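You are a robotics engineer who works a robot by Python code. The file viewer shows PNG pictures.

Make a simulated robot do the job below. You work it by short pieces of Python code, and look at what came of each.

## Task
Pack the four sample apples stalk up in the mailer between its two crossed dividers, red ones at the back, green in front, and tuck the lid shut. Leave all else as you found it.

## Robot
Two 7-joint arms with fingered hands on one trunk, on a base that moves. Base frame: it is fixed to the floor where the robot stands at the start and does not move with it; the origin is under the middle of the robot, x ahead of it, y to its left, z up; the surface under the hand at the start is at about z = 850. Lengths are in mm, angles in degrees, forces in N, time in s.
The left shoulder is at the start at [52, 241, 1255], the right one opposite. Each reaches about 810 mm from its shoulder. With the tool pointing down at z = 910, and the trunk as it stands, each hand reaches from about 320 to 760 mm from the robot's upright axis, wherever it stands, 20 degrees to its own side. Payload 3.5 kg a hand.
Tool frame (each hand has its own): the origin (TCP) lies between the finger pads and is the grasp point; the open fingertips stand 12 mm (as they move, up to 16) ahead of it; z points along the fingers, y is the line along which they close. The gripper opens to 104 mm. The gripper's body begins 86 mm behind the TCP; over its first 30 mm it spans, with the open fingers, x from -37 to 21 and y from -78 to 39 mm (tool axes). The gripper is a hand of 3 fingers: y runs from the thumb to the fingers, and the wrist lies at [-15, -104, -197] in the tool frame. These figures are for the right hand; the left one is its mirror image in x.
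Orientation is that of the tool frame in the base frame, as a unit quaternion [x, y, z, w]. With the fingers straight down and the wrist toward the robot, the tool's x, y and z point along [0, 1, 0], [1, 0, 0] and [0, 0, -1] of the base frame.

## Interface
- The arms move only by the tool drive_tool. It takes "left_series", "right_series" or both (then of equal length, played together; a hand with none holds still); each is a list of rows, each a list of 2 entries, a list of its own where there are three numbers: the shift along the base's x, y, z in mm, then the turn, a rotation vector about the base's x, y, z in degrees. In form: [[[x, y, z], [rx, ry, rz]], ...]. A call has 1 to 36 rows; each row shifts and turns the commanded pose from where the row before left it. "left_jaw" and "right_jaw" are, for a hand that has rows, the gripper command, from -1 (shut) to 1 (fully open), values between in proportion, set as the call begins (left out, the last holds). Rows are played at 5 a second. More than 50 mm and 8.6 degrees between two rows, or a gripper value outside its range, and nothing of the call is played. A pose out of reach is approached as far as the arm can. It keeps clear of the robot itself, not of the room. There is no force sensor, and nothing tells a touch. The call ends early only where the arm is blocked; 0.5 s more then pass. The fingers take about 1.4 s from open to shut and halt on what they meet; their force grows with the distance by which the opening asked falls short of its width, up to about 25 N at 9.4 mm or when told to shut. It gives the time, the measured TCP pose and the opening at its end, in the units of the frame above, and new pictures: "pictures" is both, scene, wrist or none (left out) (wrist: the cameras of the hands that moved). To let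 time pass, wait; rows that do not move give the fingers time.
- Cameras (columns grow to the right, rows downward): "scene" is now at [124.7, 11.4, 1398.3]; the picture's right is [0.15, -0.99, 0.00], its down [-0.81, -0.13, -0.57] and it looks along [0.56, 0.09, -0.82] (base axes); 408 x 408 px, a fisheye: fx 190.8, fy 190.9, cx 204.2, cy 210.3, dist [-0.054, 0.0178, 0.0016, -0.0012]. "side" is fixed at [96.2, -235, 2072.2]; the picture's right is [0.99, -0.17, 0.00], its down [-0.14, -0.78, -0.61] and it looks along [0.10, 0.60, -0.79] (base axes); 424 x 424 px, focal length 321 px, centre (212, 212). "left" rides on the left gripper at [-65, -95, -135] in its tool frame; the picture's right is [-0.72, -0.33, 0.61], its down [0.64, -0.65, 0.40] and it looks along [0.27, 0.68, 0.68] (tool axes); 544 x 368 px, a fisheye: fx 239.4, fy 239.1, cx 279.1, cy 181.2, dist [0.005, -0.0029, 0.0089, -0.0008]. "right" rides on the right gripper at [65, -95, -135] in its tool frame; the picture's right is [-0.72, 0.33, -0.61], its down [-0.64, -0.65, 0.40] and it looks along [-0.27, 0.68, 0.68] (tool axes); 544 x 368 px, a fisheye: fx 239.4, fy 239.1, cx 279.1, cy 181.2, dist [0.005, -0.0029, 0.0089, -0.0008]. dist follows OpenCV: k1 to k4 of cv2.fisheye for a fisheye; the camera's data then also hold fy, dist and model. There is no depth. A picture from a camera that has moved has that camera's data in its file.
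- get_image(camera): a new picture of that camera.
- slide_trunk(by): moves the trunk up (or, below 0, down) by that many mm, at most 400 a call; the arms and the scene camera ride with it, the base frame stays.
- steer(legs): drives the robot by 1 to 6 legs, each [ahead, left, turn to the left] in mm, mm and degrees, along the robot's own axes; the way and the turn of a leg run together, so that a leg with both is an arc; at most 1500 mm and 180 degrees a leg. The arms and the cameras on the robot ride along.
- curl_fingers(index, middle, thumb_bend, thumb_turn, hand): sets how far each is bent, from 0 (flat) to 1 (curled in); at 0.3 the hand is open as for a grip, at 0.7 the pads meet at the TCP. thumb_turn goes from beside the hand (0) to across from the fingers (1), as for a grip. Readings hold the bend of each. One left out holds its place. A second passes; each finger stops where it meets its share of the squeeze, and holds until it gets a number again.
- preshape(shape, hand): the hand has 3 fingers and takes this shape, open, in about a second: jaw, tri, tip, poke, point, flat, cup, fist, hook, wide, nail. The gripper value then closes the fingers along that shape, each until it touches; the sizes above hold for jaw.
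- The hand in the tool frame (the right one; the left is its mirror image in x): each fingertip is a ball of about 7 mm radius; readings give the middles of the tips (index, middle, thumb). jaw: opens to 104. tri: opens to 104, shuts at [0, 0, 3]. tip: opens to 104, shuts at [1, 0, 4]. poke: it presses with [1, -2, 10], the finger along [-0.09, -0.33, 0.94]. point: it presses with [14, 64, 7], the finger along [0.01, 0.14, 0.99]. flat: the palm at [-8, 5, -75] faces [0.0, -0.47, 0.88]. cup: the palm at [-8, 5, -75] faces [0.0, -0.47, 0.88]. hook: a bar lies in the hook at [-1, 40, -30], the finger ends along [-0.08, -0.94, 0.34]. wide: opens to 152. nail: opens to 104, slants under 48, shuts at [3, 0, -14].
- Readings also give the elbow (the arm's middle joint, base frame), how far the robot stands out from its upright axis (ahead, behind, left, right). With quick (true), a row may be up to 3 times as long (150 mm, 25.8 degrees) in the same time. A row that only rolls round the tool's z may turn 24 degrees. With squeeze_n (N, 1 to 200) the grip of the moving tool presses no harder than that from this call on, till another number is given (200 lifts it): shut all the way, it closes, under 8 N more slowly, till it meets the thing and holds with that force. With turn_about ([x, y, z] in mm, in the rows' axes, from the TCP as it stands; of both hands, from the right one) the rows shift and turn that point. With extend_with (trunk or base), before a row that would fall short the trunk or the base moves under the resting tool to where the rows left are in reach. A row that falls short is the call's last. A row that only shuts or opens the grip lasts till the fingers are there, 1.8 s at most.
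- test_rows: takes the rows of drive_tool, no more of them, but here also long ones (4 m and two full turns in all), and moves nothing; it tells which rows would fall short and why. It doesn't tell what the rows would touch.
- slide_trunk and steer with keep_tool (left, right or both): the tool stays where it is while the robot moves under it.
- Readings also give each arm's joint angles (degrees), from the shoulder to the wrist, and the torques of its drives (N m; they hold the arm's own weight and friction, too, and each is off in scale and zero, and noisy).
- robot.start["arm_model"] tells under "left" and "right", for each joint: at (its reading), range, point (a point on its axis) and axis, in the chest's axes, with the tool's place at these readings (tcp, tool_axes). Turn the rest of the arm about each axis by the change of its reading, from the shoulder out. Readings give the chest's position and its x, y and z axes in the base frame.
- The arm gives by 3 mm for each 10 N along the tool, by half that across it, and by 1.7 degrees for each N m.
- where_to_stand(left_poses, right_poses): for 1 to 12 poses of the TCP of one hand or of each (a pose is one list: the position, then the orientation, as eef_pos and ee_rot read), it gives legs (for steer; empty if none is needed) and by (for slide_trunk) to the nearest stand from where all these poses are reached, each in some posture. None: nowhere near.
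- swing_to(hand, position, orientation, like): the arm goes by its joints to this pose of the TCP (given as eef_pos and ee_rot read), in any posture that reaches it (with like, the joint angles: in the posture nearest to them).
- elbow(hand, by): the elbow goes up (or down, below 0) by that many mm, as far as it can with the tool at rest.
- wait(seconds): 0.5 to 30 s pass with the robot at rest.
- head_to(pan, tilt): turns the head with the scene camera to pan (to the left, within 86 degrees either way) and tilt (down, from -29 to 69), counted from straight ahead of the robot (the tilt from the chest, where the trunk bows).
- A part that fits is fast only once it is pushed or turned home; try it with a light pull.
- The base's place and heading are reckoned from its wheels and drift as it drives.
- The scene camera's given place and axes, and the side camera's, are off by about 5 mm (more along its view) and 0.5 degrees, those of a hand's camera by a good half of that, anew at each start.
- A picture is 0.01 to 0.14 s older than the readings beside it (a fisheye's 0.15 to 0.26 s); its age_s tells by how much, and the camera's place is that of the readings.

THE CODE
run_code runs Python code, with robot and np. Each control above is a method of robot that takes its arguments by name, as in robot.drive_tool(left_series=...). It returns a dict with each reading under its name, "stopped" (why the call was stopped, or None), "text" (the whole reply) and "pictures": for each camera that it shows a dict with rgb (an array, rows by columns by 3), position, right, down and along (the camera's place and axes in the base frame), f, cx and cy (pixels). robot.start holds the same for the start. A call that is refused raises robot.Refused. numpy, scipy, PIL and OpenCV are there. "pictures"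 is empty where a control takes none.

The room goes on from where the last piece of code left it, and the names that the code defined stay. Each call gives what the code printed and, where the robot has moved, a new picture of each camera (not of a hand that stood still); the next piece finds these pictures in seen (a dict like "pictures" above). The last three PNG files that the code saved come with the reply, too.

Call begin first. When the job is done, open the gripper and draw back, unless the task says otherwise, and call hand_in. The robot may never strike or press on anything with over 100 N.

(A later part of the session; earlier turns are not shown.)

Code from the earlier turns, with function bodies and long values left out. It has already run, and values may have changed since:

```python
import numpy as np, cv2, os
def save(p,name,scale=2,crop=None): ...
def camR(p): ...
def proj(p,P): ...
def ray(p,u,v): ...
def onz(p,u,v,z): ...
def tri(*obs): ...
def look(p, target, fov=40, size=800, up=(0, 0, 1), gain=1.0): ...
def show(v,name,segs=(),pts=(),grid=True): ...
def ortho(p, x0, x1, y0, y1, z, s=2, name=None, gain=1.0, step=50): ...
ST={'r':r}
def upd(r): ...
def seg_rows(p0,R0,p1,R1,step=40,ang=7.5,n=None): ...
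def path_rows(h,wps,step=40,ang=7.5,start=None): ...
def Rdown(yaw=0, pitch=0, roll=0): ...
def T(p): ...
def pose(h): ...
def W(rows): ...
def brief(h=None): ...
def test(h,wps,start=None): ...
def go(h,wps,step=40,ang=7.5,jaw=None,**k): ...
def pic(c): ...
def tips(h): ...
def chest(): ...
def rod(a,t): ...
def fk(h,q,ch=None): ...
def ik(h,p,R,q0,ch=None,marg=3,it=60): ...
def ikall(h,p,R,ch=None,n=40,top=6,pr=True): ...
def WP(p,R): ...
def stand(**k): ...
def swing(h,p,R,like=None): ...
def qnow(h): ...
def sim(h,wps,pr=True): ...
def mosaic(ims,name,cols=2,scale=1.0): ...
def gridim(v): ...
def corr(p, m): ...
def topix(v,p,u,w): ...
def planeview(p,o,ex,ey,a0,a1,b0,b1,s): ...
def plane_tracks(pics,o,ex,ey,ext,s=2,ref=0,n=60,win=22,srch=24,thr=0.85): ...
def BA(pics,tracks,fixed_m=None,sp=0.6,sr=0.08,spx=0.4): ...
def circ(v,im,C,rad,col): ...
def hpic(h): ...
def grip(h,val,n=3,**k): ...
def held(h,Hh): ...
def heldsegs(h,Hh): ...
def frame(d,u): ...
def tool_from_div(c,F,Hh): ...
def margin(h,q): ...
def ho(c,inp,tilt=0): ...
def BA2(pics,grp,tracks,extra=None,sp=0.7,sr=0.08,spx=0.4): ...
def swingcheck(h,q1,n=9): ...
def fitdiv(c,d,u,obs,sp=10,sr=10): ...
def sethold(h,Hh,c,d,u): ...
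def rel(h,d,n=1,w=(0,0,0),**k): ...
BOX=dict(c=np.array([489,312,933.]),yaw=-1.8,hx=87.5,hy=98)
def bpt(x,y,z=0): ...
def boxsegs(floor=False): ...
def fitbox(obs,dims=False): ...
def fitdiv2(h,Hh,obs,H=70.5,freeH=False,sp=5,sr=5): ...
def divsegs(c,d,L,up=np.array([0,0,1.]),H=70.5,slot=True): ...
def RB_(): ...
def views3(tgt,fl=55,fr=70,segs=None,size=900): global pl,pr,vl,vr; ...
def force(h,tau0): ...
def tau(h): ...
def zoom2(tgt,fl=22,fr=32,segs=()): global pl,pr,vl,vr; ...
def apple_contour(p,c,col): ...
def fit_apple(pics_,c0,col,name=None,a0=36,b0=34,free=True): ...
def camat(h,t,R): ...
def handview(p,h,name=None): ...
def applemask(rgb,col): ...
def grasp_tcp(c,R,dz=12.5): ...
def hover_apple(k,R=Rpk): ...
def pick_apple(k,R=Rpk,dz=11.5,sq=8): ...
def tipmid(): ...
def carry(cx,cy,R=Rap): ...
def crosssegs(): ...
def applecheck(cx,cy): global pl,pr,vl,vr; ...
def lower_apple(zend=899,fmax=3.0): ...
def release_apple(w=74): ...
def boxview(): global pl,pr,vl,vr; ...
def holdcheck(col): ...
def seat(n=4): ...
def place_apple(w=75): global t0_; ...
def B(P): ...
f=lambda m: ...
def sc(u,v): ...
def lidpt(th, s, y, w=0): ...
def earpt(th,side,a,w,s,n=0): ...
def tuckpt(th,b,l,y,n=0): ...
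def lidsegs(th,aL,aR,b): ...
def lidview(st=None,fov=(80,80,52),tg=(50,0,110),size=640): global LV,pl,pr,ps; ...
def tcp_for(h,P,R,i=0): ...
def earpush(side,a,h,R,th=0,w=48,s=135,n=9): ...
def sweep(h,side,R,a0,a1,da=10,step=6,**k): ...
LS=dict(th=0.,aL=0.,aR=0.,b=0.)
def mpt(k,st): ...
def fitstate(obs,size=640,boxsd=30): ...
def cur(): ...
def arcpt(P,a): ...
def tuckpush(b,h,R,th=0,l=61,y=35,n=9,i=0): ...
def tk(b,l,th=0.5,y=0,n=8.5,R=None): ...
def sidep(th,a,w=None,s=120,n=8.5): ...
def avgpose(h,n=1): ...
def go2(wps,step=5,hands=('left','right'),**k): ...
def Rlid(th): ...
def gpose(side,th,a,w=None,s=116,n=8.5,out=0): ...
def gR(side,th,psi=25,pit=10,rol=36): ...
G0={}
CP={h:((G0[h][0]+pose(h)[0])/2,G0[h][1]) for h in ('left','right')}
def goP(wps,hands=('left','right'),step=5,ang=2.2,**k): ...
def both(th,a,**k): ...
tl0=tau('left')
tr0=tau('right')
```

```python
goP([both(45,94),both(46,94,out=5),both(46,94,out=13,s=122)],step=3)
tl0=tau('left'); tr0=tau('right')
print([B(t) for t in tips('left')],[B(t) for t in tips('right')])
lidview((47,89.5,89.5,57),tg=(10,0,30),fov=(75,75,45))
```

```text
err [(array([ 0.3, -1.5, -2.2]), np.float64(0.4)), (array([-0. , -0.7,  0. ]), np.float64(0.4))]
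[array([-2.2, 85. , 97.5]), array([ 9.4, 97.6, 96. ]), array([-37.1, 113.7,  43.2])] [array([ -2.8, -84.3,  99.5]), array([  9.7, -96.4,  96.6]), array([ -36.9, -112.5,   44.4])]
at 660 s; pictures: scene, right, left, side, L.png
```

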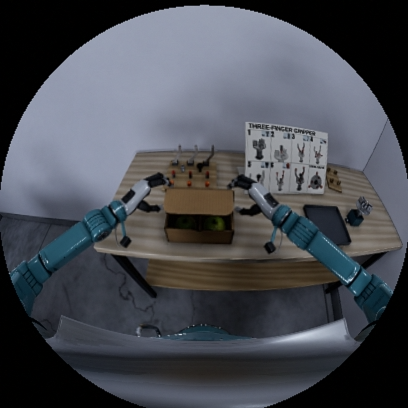

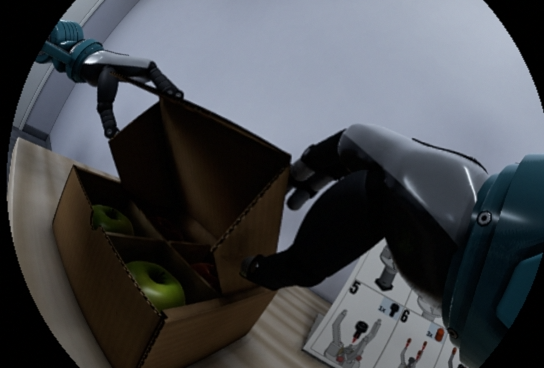

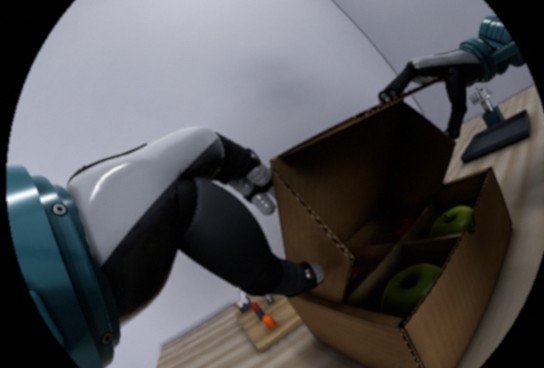

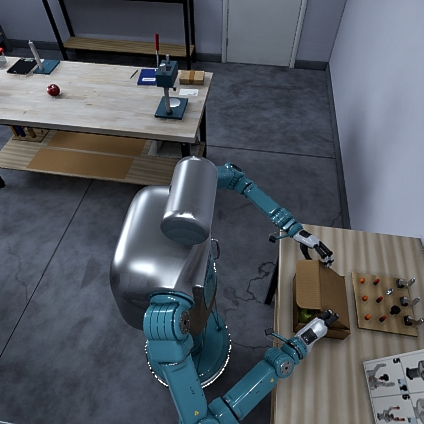

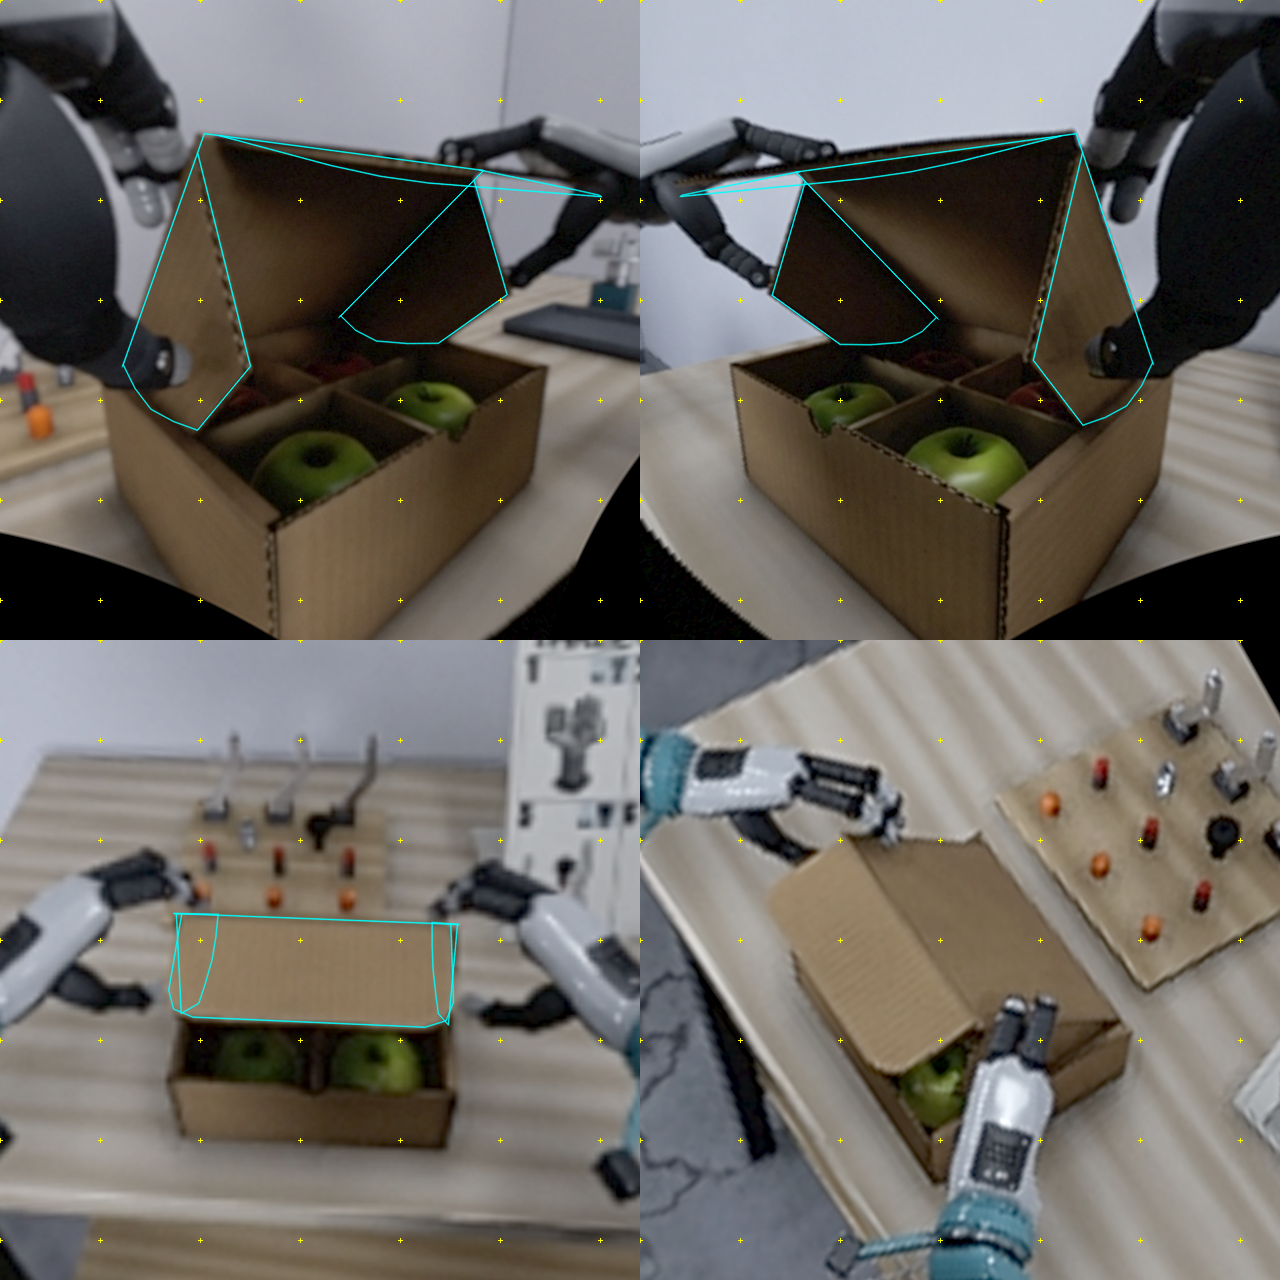

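```python
for t in (50,54,57):
    goP([both(t,94,out=13,s=122)],step=3,ang=1.4)
    print(t,force('left',tl0),force('right',tr0))
print([B(t) for t in tips('left')],[B(t) for t in tips('right')])
print(brief())
lidview((58,89.5,89.5,54),tg=(0,0,20),fov=(75,75,45))
```

```text
err [(array([ 2. ,  2.9, -0.9]), np.float64(0.1)), (array([-0.7, -2.1,  2.2]), np.float64(0.3))]
50 [ 1.9 -0.6  0.5] [1.7 0.  0.8]
err [(array([0.4, 0.4, 0.3]), np.float64(0.2)), (array([-0.2, -0.5,  0.1]), np.float64(0.3))]
54 [3.1 0.4 0.8] [ 2.  -1.1  0.2]
err [(array([1.1, 2.1, 0.8]), np.float64(0.1)), (array([-0.7, -0.6,  0. ]), np.float64(0.2))]
57 [2.9 0.6 0.9] [ 2.8 -2.   0. ]
[array([-18. ,  87.5,  80.9]), array([ -6.3, 100.2,  81.5]), array([-42.1, 115.9,  20.9])] [array([-19.8, -85.1,  81.4]), array([ -8.3, -96.9,  80.4]), array([ -43.9, -113. ,   20.2])]
left [473.  425.9 985.9] y [0.382, -0.336, 0.861] z [0.603, -0.616, -0.508] w 54.7 q [22.6, 45.3, -44.7, 101.6, 23.4, 14.5, 22.9] elb [  99.2  751.1 1051.1]
right [464.7 216.9 985.4] y [0.403, 0.314, 0.86] z [0.636, 0.579, -0.51] w 55.7 q [13.6, 35.8, -34.1, 106.1, -5.9, 6.2, 42.4] elb [  71.   -95.6 1011.6]
t 664.7 base [-39.7 306.3] 0.0 chest [  -8.3  307.6 1260.2]
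None
at 665 s; pictures: scene, right, left, side, L.png
```

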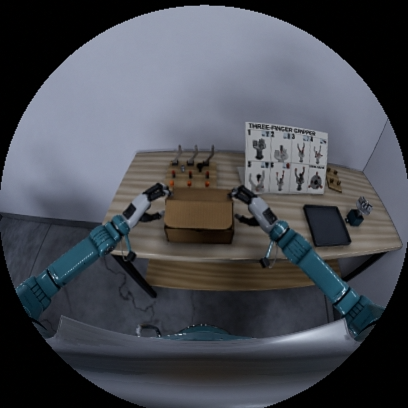

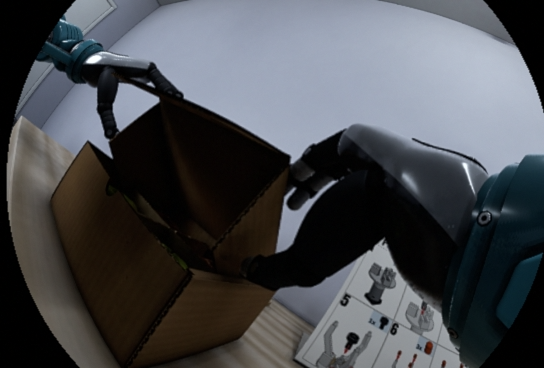

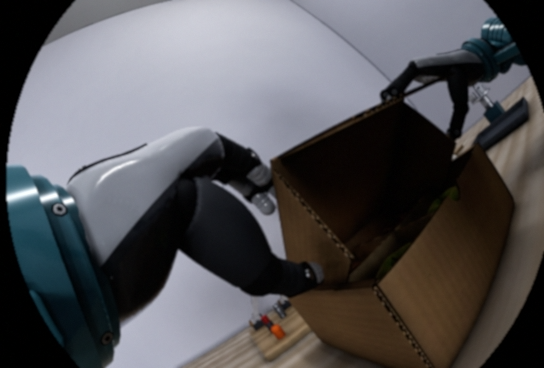

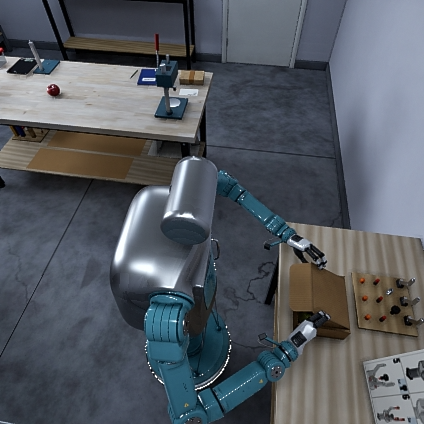

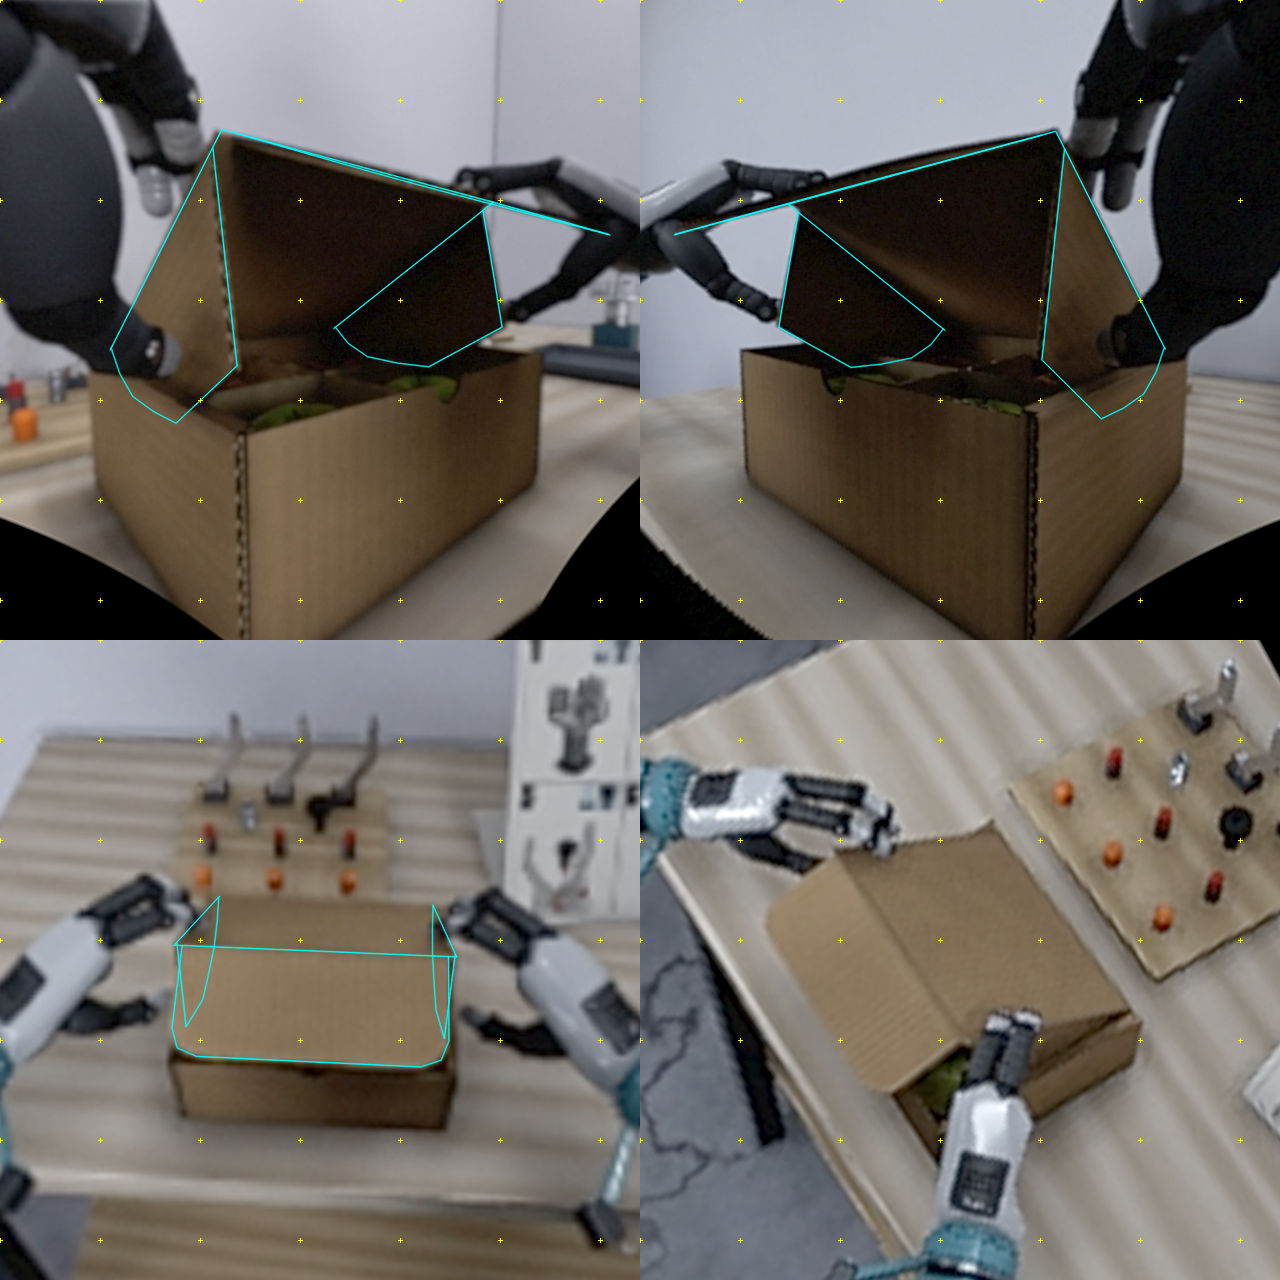

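```python
p,R=pose('left')
go('left',[(p+[3,8,6],R,5),(p+[0,45,40],R)],step=15)
grip('left',-1,n=4,squeeze_n=10); upd(robot.wait(seconds=1.5))
print(ST['r']['left_fingertips'])
RL2=Rdown(-55,12)
def lidpress(th,s=138,y=22,n=8.5,h='left',R=None):
    R=RL2 if R is None else R
    nn=lidpt(th,0,0,-1)-lidpt(th,0,0,0); ft=R.apply(np.array(ST['r'][h+'_fingertips'],float)); i=int(np.argmin(ft@nn))
    return (lidpt(th,s,y,-n)-ft[i],R)
L1=lidpress(58,n=25)
w=[(L1[0]+[0,110,30],RL2),(L1[0]+[0,0,15],RL2),lidpress(58),lidpress(70),lidpress(90)]
t=test('left',w); sim('left',w)
if 'every row' in t['text']: go('left',w[:2]+[(L1[0],RL2,8)],step=25,ang=6)
print(brief())
lidview((58,89.5,89.5,54),tg=(-30,0,40),fov=(80,75,45))
```

```text
err [-2.1  1.3 -0.1]
[[-6.1, 2.7, 3.7], [9.2, 0.9, 3.0], [-0.4, -5.0, 2.2]]
every row is in reach
left fingertips at the last pose, as now bent (base frame): [[530.0, 185.0, 941.0], [545.0, 192.0, 942.0], [534.0, 195.0, 942.0]]
  q [129, 38, -144, 102, -22, 12, 128] e 0.2 elb [ 229.8  722.2 1375.5] wrist [ 419.9  574.8 1232.4]
  q [126, 19, -143, 99, -16, 0, 136] e 0.0 elb [ 272.3  630.4 1388.1] wrist [ 420.   464.8 1217.4]
  q [122, 19, -143, 101, -17, -4, 135] e 0.0 elb [ 279.7  631.  1371.5] wrist [ 411.2  465.1 1188.4]
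  q [120, 19, -144, 103, -18, -8, 134] e 0.0 elb [ 284.7  631.6 1358.5] wrist [ 397.   465.5 1163.3]
  q [112, 19, -144, 102, -21, -13, 133] e 0.1 elb [ 295.2  631.3 1323.3] wrist [ 385.7  465.8 1116.6]
err [ 3.3 -3.6 -1.8]
left [ 492.9  335.3 1029.4] y [0.559, -0.802, 0.209] z [0.119, -0.172, -0.978] w 0.0 q [123.3, 18.5, -142.1, 97.9, -3.4, -0.3, 122.3] elb [ 282.1  626.9 1376.6]
right [464.6 217.  985.7] y [0.403, 0.313, 0.86] z [0.637, 0.579, -0.509] w 55.6 q [13.6, 36.0, -34.1, 106.4, -5.8, 5.9, 42.5] elb [  76.4  -95.3 1009.1]
t 674.5 base [-39.7 306.3] 0.0 chest [  -7.1  306.8 1260.2]
None
at 674 s; pictures: scene, left, side, L.png
```

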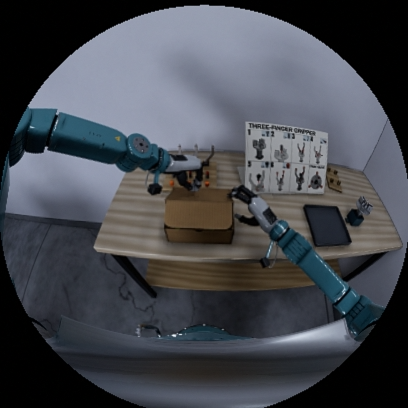

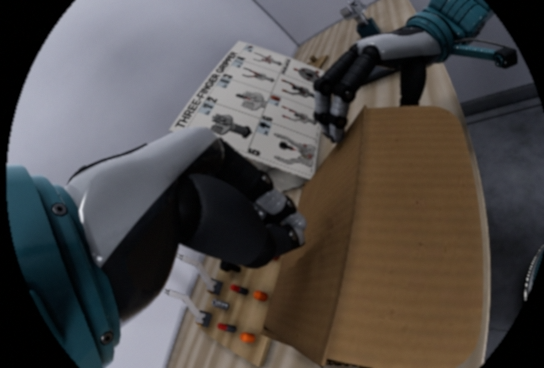

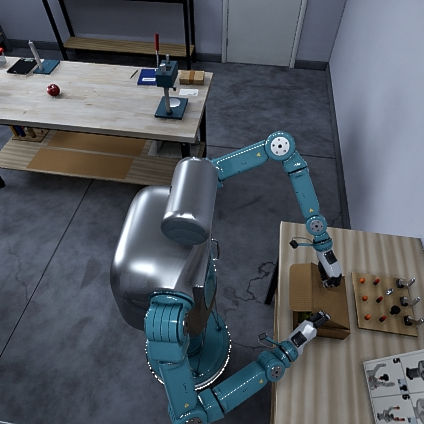

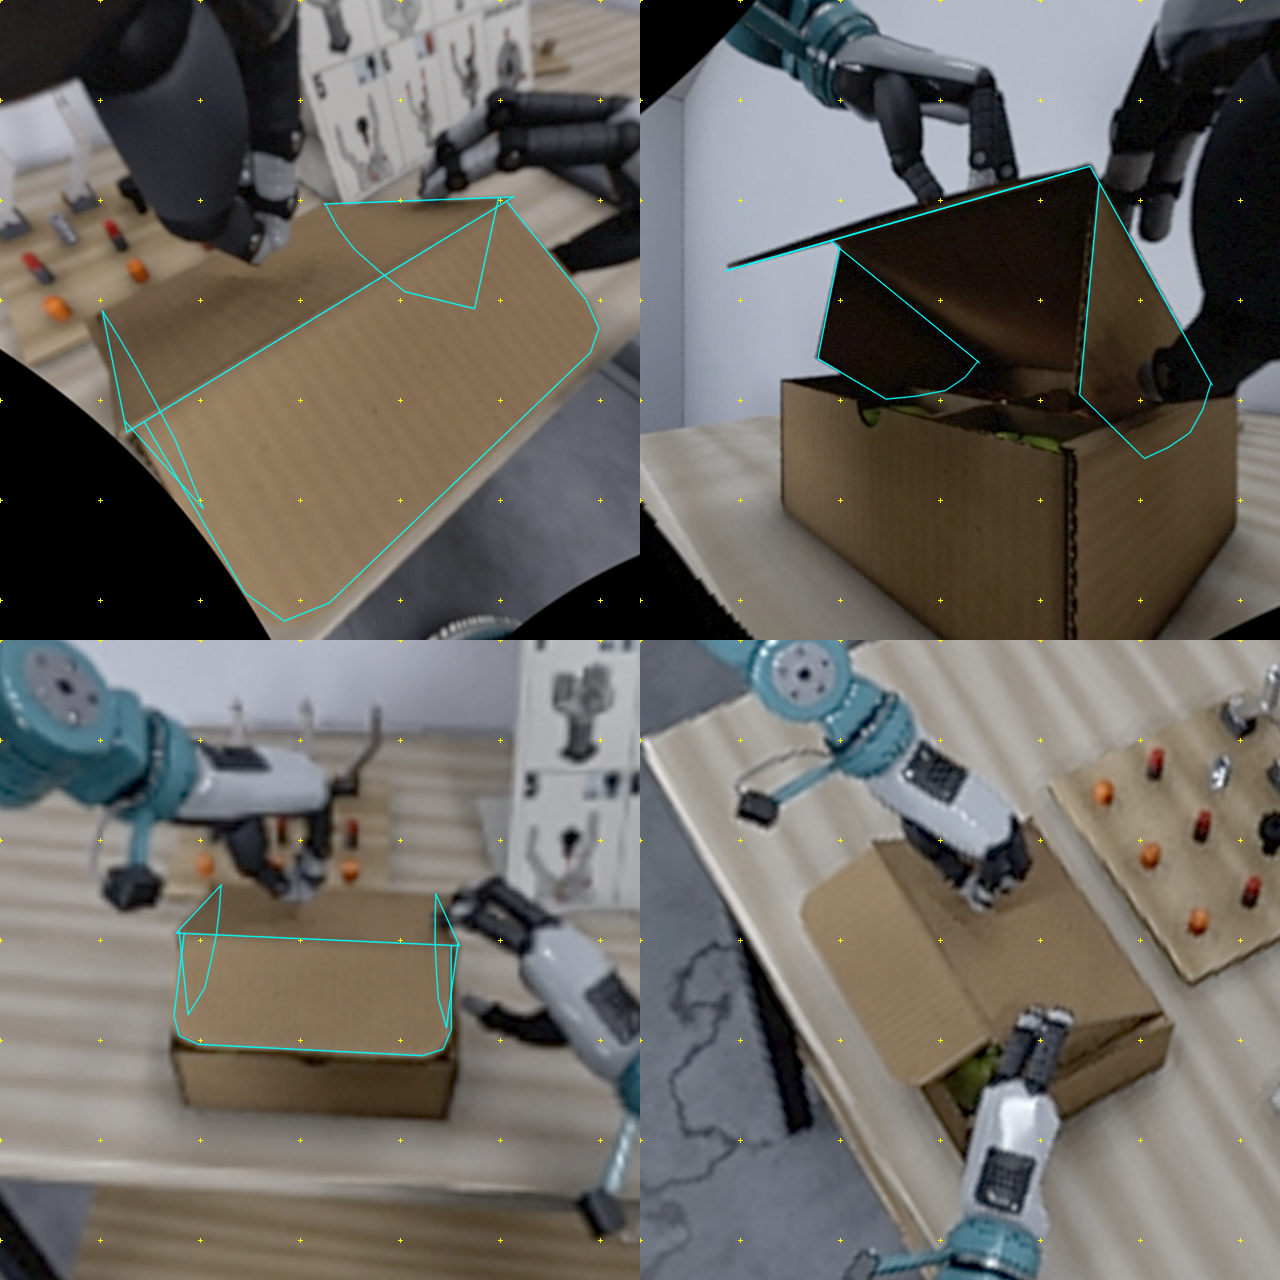

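```python
rel('left',[0,0,25],n=3)
r=upd(robot.elbow(hand='left',by=-190)); print(r['text'][:200])
print(brief())
w=[L1,lidpress(58),lidpress(70),lidpress(90)]
t=test('left',w); sim('left',w)
```

```text
time: 675.9
left_eef_pos: [568.0, 179.6, 1055.4]
left_ee_rot: [0.982, 0.156, 0.016, 0.103]
left_gripper_width: 0.0
left_shape: jaw
left_bend: [0.71, 0.72, 0.71, 1.0]
left_fingertips: [[-6.1, 2.7, 3.7]
left [ 491.8  336.1 1055.4] y [0.559, -0.803, 0.207] z [0.118, -0.171, -0.978] w 0.0 q [127.5, 18.2, -142.9, 98.9, -1.6, 1.6, 123.2] elb [ 268.8  626.7 1395.1]
right [464.6 217.  985.7] y [0.403, 0.313, 0.86] z [0.633, 0.583, -0.51] w 55.6 q [13.6, 36.0, -34.0, 106.4, -5.8, 5.9, 42.5] elb [  71.8  -97.6 1009.9]
t 675.9 base [-39.7 306.3] 0.0 chest [  -7.1  306.8 1260.2]
None
every row is in reach
left fingertips at the last pose, as now bent (base frame): [[529.0, 188.0, 942.0], [544.0, 195.0, 943.0], [532.0, 198.0, 943.0]]
  q [124, 19, -142, 99, -3, -1, 122] e 0.0 elb [ 278.2  631.3 1377.2] wrist [ 419.9  464.8 1202.4]
  q [122, 20, -142, 101, -4, -4, 121] e 0.0 elb [ 280.7  634.3 1369.1] wrist [ 411.2  465.1 1188.4]
  q [119, 21, -142, 104, -6, -8, 120] e 0.0 elb [ 285.4  638.8 1352.6] wrist [ 397.   465.5 1163.3]
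  q [111, 22, -140, 103, -9, -13, 118] e 0.0 elb [ 294.7  642.6 1313.5] wrist [ 385.7  465.8 1116.6]
at 676 s; pictures: scene, left, side
```

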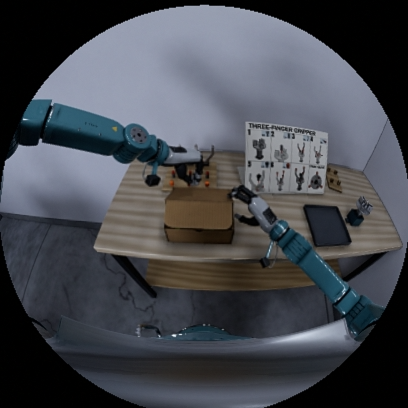

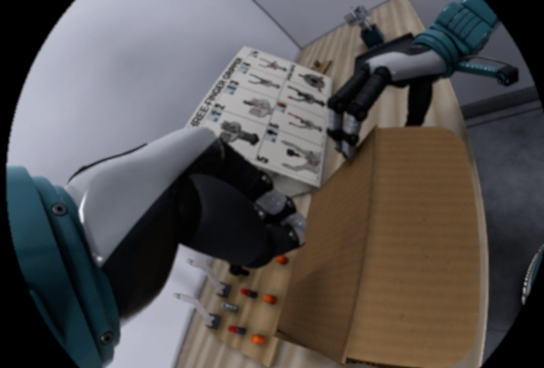

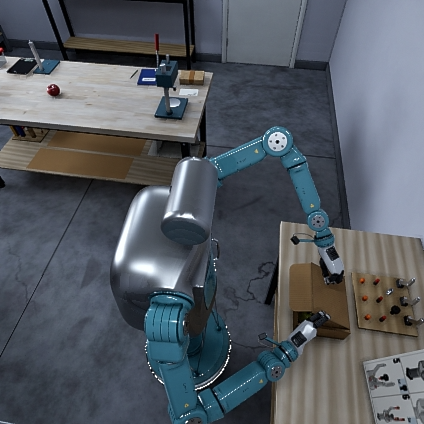

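```python
pm=(pose('left')[0]+np.array([492.9,335.3,1054.4]))/2
CP['left']=(pm,RL2)
goP([(L1,),(lidpress(58,n=8),)],hands=('left',),step=5)
print([B(t) for t in tips('left')], B(lidpt(58,138,22,-8)))
p,R=pose('right')
go('right',[(p+[3,-8,6],R,4),(p+[-5,-45,35],R)],step=12)
grip('right',-1,n=4,squeeze_n=10); upd(robot.wait(seconds=1.5))
print(ST['r']['right_fingertips'])
RR2=Rdown(30,45)
def tuckpress(th,b,l=57,y=-5,n=8.5,h='right',R=None):
    R=RR2 if R is None else R
    nn=tuckpt(th,b,0,0,1)-tuckpt(th,b,0,0,0); ft=R.apply(np.array(ST['r'][h+'_fingertips'],float)); i=1
    d=(ft@nn)[i]-(ft@nn).min()
    return (tuckpt(th,b,l,y,n+d)-ft[i],R)
T1=tuckpress(58,52,l=62,n=25); print(T1[0])
w=[(T1[0]+[-10,-150,30],RR2),(T1[0]+[0,0,10],RR2),tuckpress(58,54),tuckpress(58,80),tuckpress(58,107),tuckpress(67,107)]
t=test('right',w); sim('right',w)
lidview((58,89.5,89.5,54),tg=(-30,0,40),fov=(80,75,45))
```

```text
err [(array([0.1, 1.2, 0.4]), np.float64(0.2))]
[array([-22.6,  14.2,  81.5]), array([-11.5,  24.8,  81.7]), array([-22.7,  23.9,  81.3])] [-22.8  22.7  80.9]
[[6.3, 2.4, 3.8], [-11.7, 1.2, 3.0], [-1.0, -3.8, 1.4]]
[ 365.4  327.1 1030.5]
right hand would fall short: row 1, 2 (row 1: joint 4 at its end (1 is at the shoulder); short by 17.0 mm and 3.0 degrees; another posture of the arm reaches the last pose; with extend_with the robot looks for a place from which the rows are in reach)
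right fingertips at the last pose, as now bent (base frame): [[486.0, 201.0, 946.0], [487.0, 184.0, 946.0], [481.0, 193.0, 943.0]]
  q [-3, 51, -22, 141, -3, -24, 46] e 29.4 elb [  12.  -162.1 1059.4] wrist [ 201.6   40.1 1098.1]
  q [11, 17, -49, 136, -21, -52, 32] e 28.3 elb [ 61.6   0.3 966.7] wrist [ 188.2  207.3 1106.3]
  q [9, 18, -48, 131, -22, -46, 34] e 0.0 elb [ 54.9  -4.3 966.8] wrist [ 199.   207.  1080.5]
  q [9, 18, -47, 126, -24, -41, 36] e 0.0 elb [ 51.8  -5.2 966.5] wrist [ 210.6  206.7 1057.3]
  q [11, 17, -46, 120, -23, -36, 37] e 0.0 elb [ 61.7  -3.5 967.6] wrist [ 232.   206.1 1041.1]
  q [7, 16, -45, 117, -27, -31, 39] e 0.1 elb [ 44.3   0.7 964.3] wrist [ 227.8  206.2 1013.7]
at 685 s; pictures: scene, right, left, side, L.png
```

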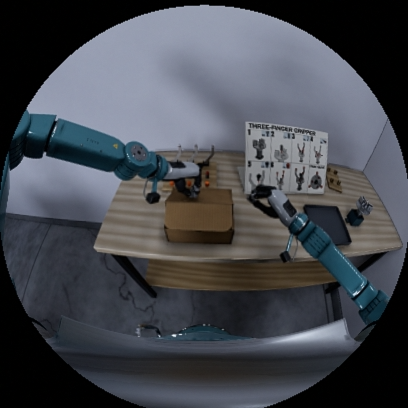

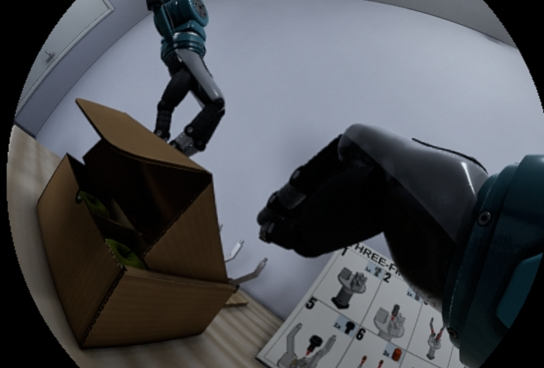

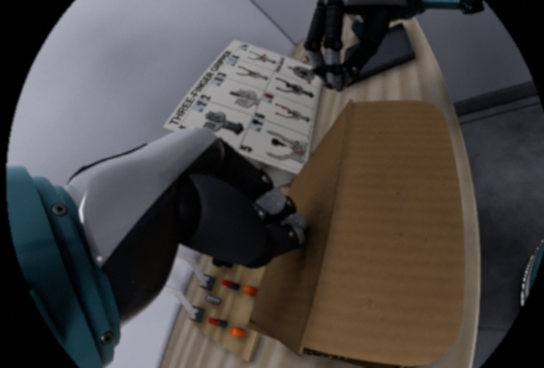

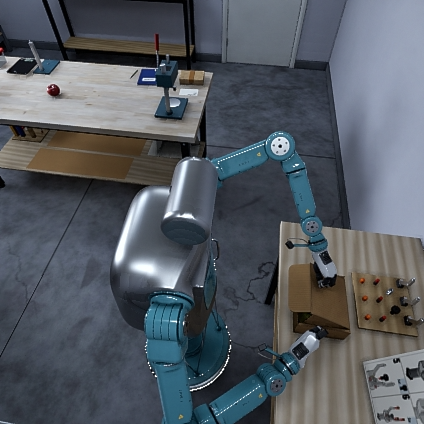

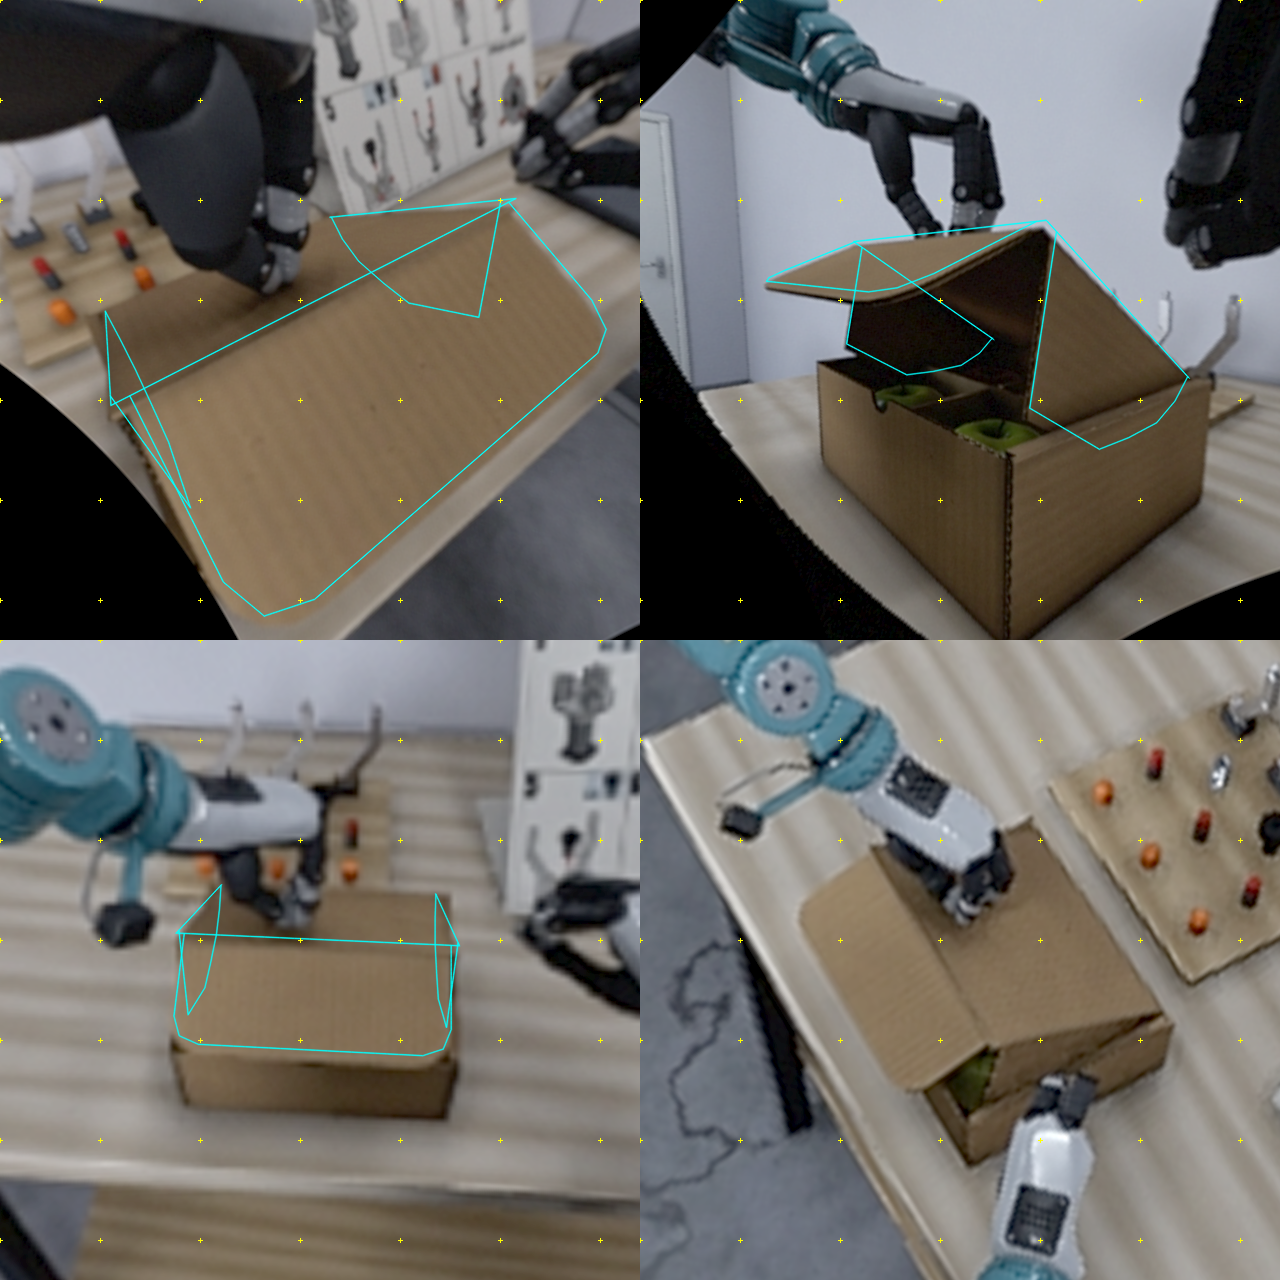

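```python
RR2=Rdown(58,45)
T1=tuckpress(60,52,l=62,n=25); print(T1[0])
w=[(np.array([400,185,1050]),RR2),(T1[0]+[5,-60,18],RR2),(T1[0],RR2,12),tuckpress(60,54),tuckpress(60,80),tuckpress(60,107),tuckpress(67,107)]
t=test('right',w); sim('right',w)
if 'every row' in t['text']: go('right',w[:3],step=20,ang=5)
print(brief())
lidview(None,tg=(-70,0,40),fov=(80,90,40))
```

```text
[ 359.1  322.3 1022.9]
every row is in reach
right fingertips at the last pose, as now bent (base frame): [[478.0, 198.0, 946.0], [487.0, 183.0, 946.0], [477.0, 188.0, 943.0]]
  q [53, 70, -72, 123, 2, 5, 63] e 0.1 elb [ 116.4 -206.5 1176.6] wrist [ 299.7   -3.9 1115.7]
  q [47, 59, -70, 131, -1, -12, 59] e 0.3 elb [ 140.2 -176.9 1129.9] wrist [ 263.8   73.2 1106.8]
  q [45, 46, -73, 128, -5, -21, 57] e 0.1 elb [ 167.5 -131.2 1088.3] wrist [ 258.8  133.4 1088.8]
  q [44, 45, -72, 124, -6, -18, 57] e 0.0 elb [ 166.6 -126.8 1082.5] wrist [ 270.2  133.  1073.3]
  q [42, 43, -71, 118, -8, -13, 57] e 0.0 elb [ 163.4 -119.7 1072.4] wrist [ 282.6  132.7 1050.5]
  q [42, 41, -71, 112, -8, -9, 57] e 0.0 elb [ 169.8 -110.9 1069.2] wrist [ 304.6  132.  1035.1]
  q [38, 40, -69, 109, -10, -6, 56] e 0.0 elb [ 159.  -105.  1055.6] wrist [ 301.7  132.1 1013.7]
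left [ 480.6  340.  1017. ] y [0.559, -0.803, 0.207] z [0.118, -0.171, -0.978] w 0.0 q [121.9, 19.9, -142.1, 100.7, -3.2, -3.3, 120.2] elb [ 277.8  637.  1369. ]
right [ 360.1  321.1 1023.7] y [0.374, 0.598, 0.709] z [0.378, 0.599, -0.705] w 0.0 q [47.5, 46.8, -75.2, 127.7, -8.9, -20.5, 62.0] elb [ 170.6 -134.6 1096.5]
t 688.4 base [-39.7 306.3] 0.0 chest [  -7.8  307.  1260.6]
None
at 688 s; pictures: scene, right, side, L.png
```

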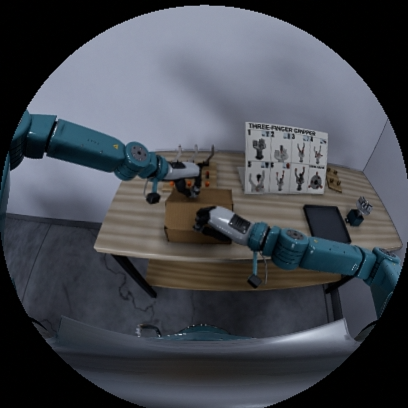

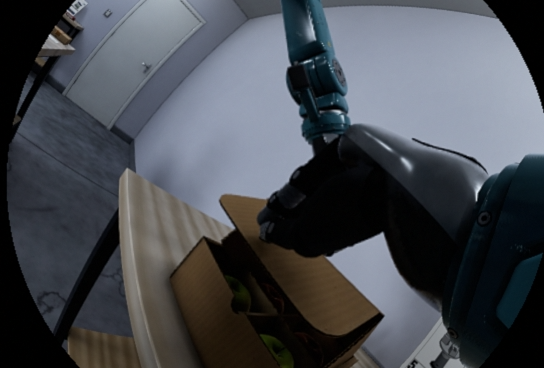

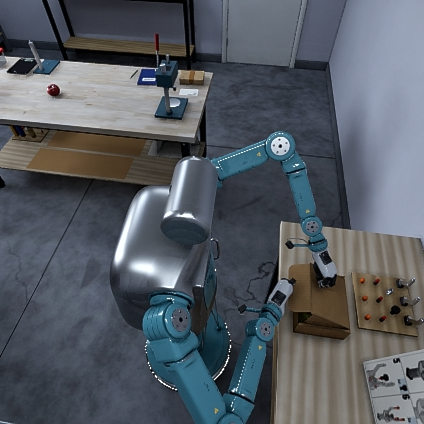

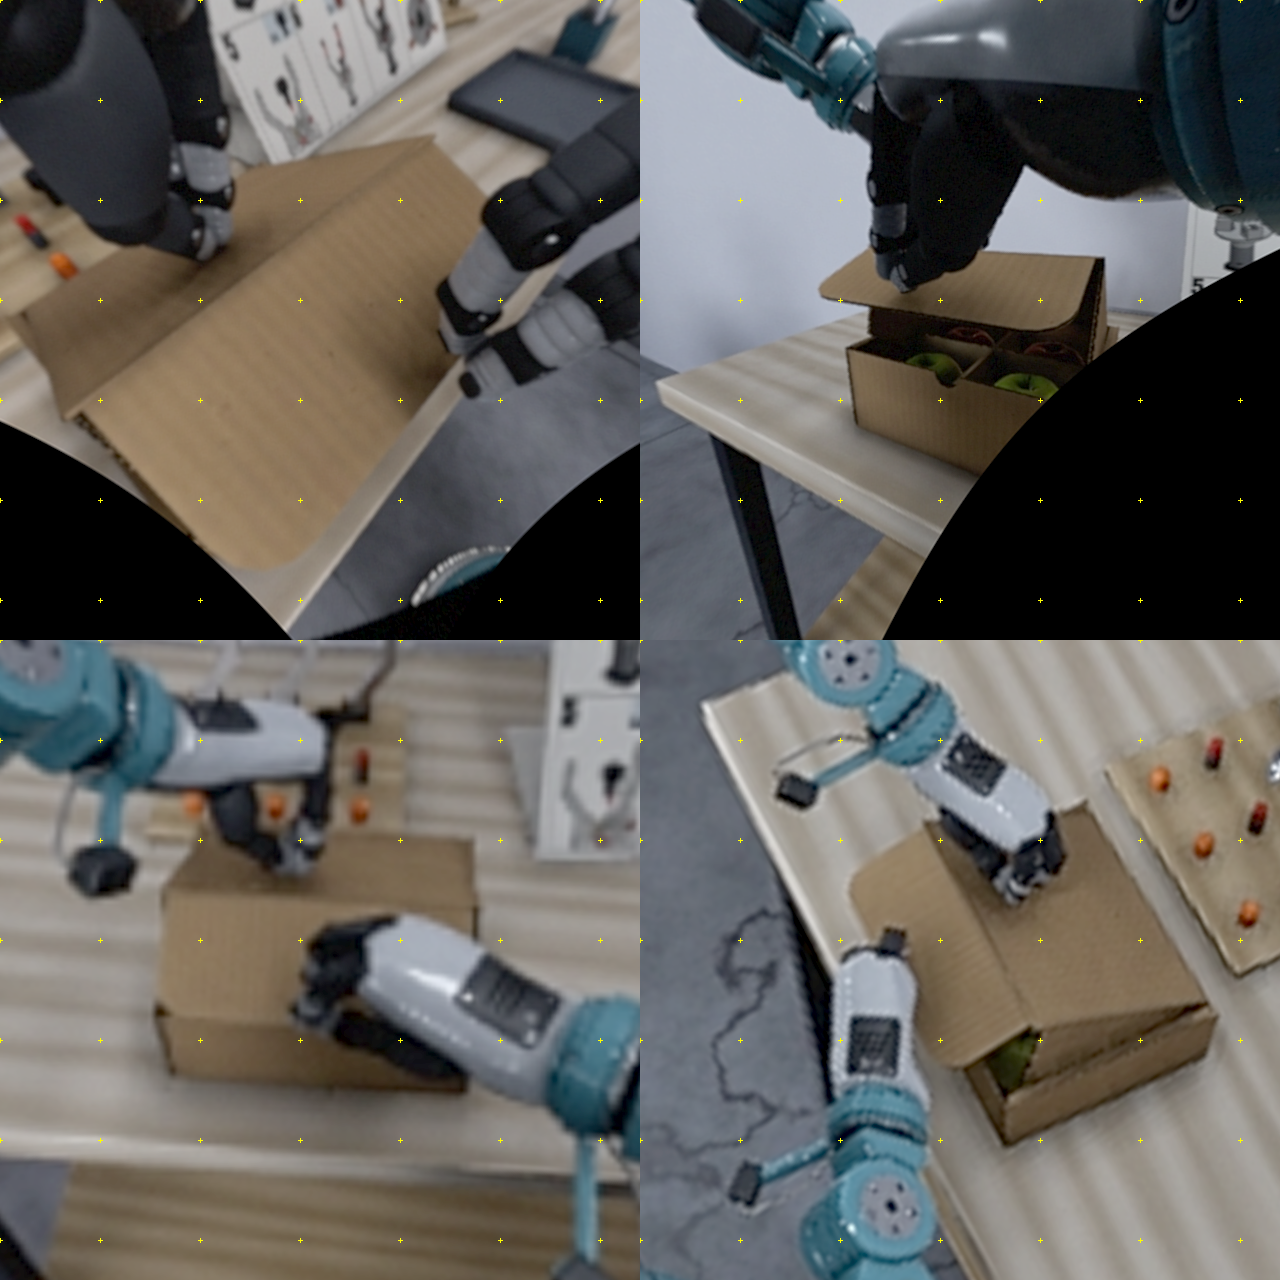

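```python
LS.update(th=60,aL=89.5,aR=89.5,b=54)
fitstate({'TL':[(66,415),(161,890)],'TR':[(434,137),(1103,258),(479,903)],'BLt':[(7,317)],'FLt':[(848,347),(156,1013)],'FLb':[(854,423),(170,1076)],'kL':[(243,567),(820,290)]},boxsd=1.5)
TH0=float(LS['th'])
CP['right']=((pose('right')[0]+T1[0])/2,RR2)
tl0=tau('left'); tr0=tau('right')
goP([(tuckpress(TH0,b,l=61-(b-54)*0.09,n=9),) for b in (52,60,68,76,85)],hands=('right',),step=4)
print(force('left',tl0),force('right',tr0))
print([B(t) for t in tips('right')])
lidview((TH0,89.5,89.5,85),tg=(-70,0,30),fov=(80,90,40))
```

```text
state [501.6 320.   -2.   59.5  89.5  89.5  52.1] rms 1.72 max 5.3 kL
err [(array([-1.1, -0.1, -0.1]), np.float64(0.3))]
[-0.3  0.4 -0.9] [-4.8 -2.6  1.7]
[array([-118.3,    4.2,   47.9]), array([-103.9,   -4.4,   48. ]), array([-115.3,   -2.6,   43.3])]
at 693 s; pictures: scene, right, side, L.png
```

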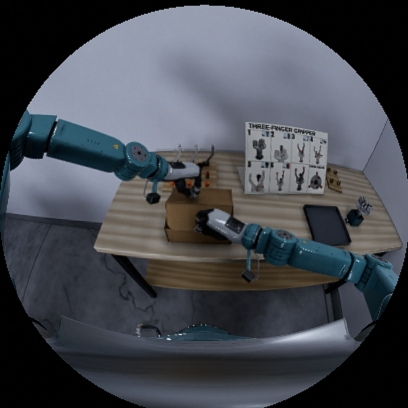

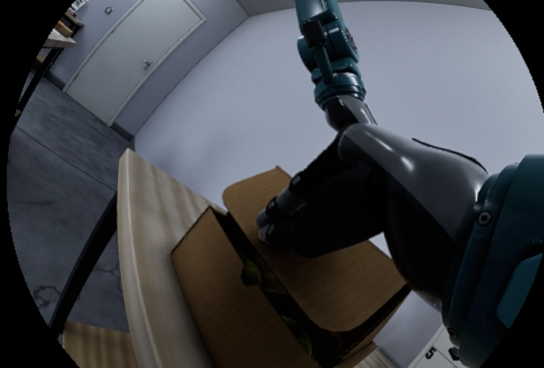

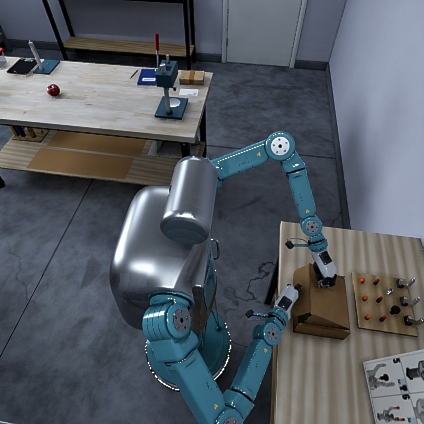

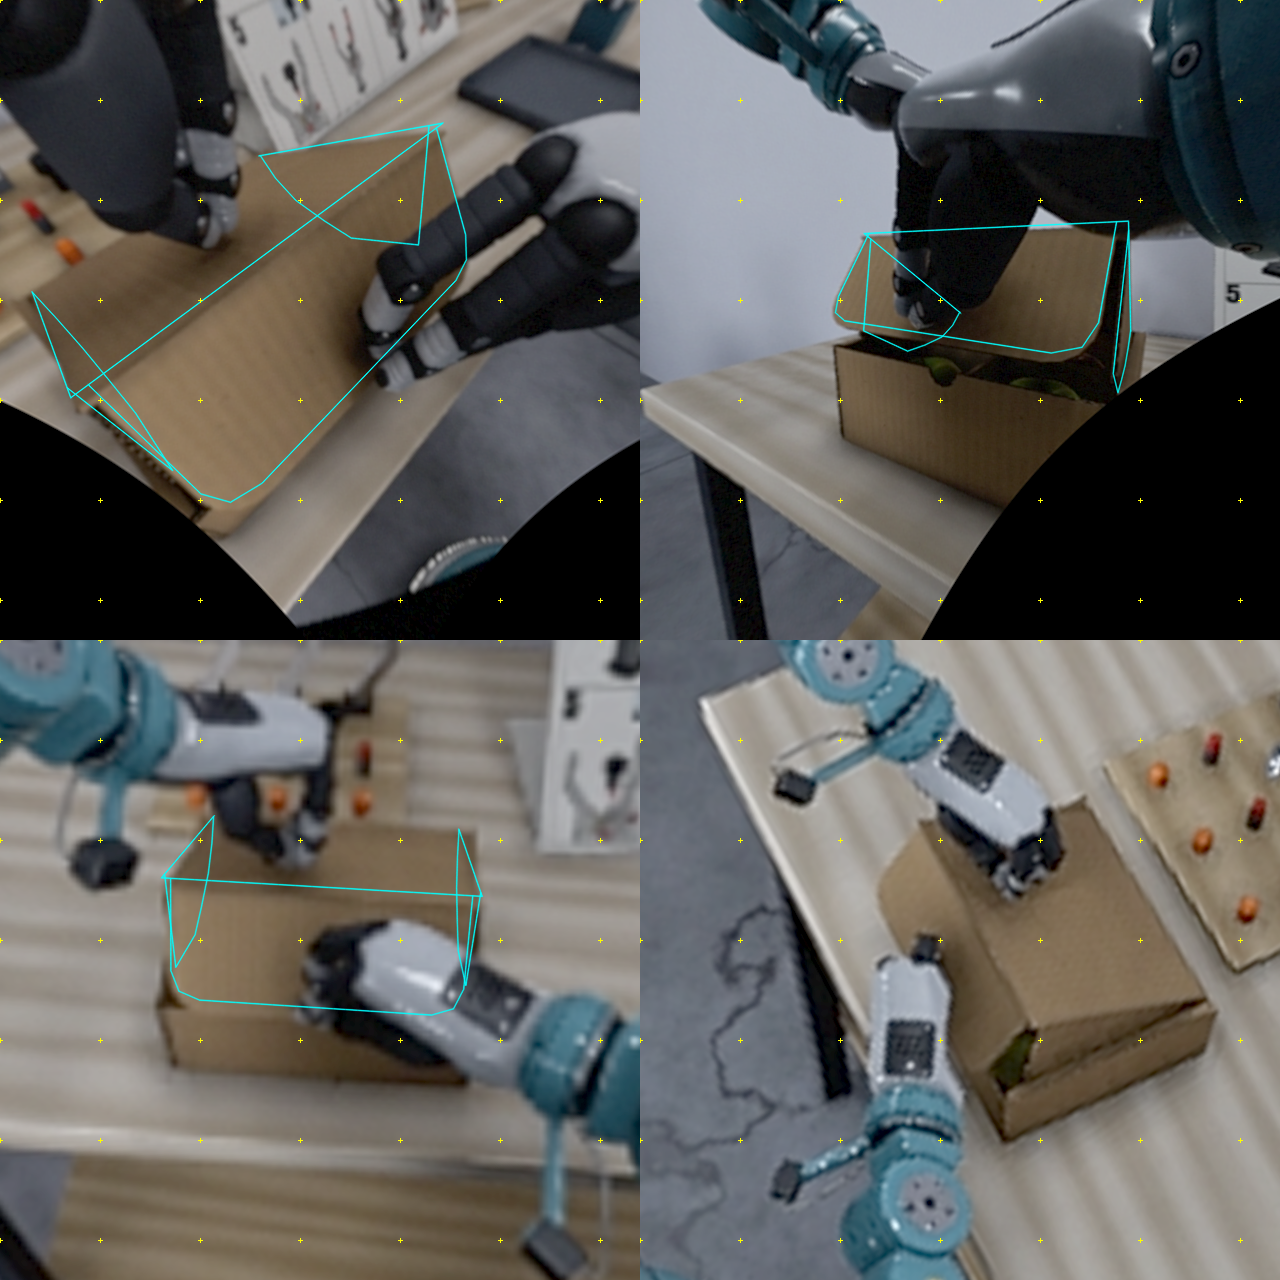

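```python
BOX['c'][:2]=[500.5,319.6]; BOX['yaw']=-1.8
goP([(tuckpress(60,b,l=l,n=9),) for b,l in ((92,56.5),(99,55),(106,54))],hands=('right',),step=3)
print(force('left',tl0),force('right',tr0))
print([B(t) for t in tips('right')])
lidview(None,tg=(-80,20,15),fov=(70,70,35))
```

```text
err [(array([ 1.1, -0.8, -1. ]), np.float64(0.1))]
[-0.1 -0.2 -1.2] [-4.9 -3.1  0.8]
[array([-98.3,   4. ,  37.5]), array([-84.5,  -3.1,  38. ]), array([-94.9,  -4. ,  32.9])]
at 698 s; pictures: scene, right, side, L.png
```

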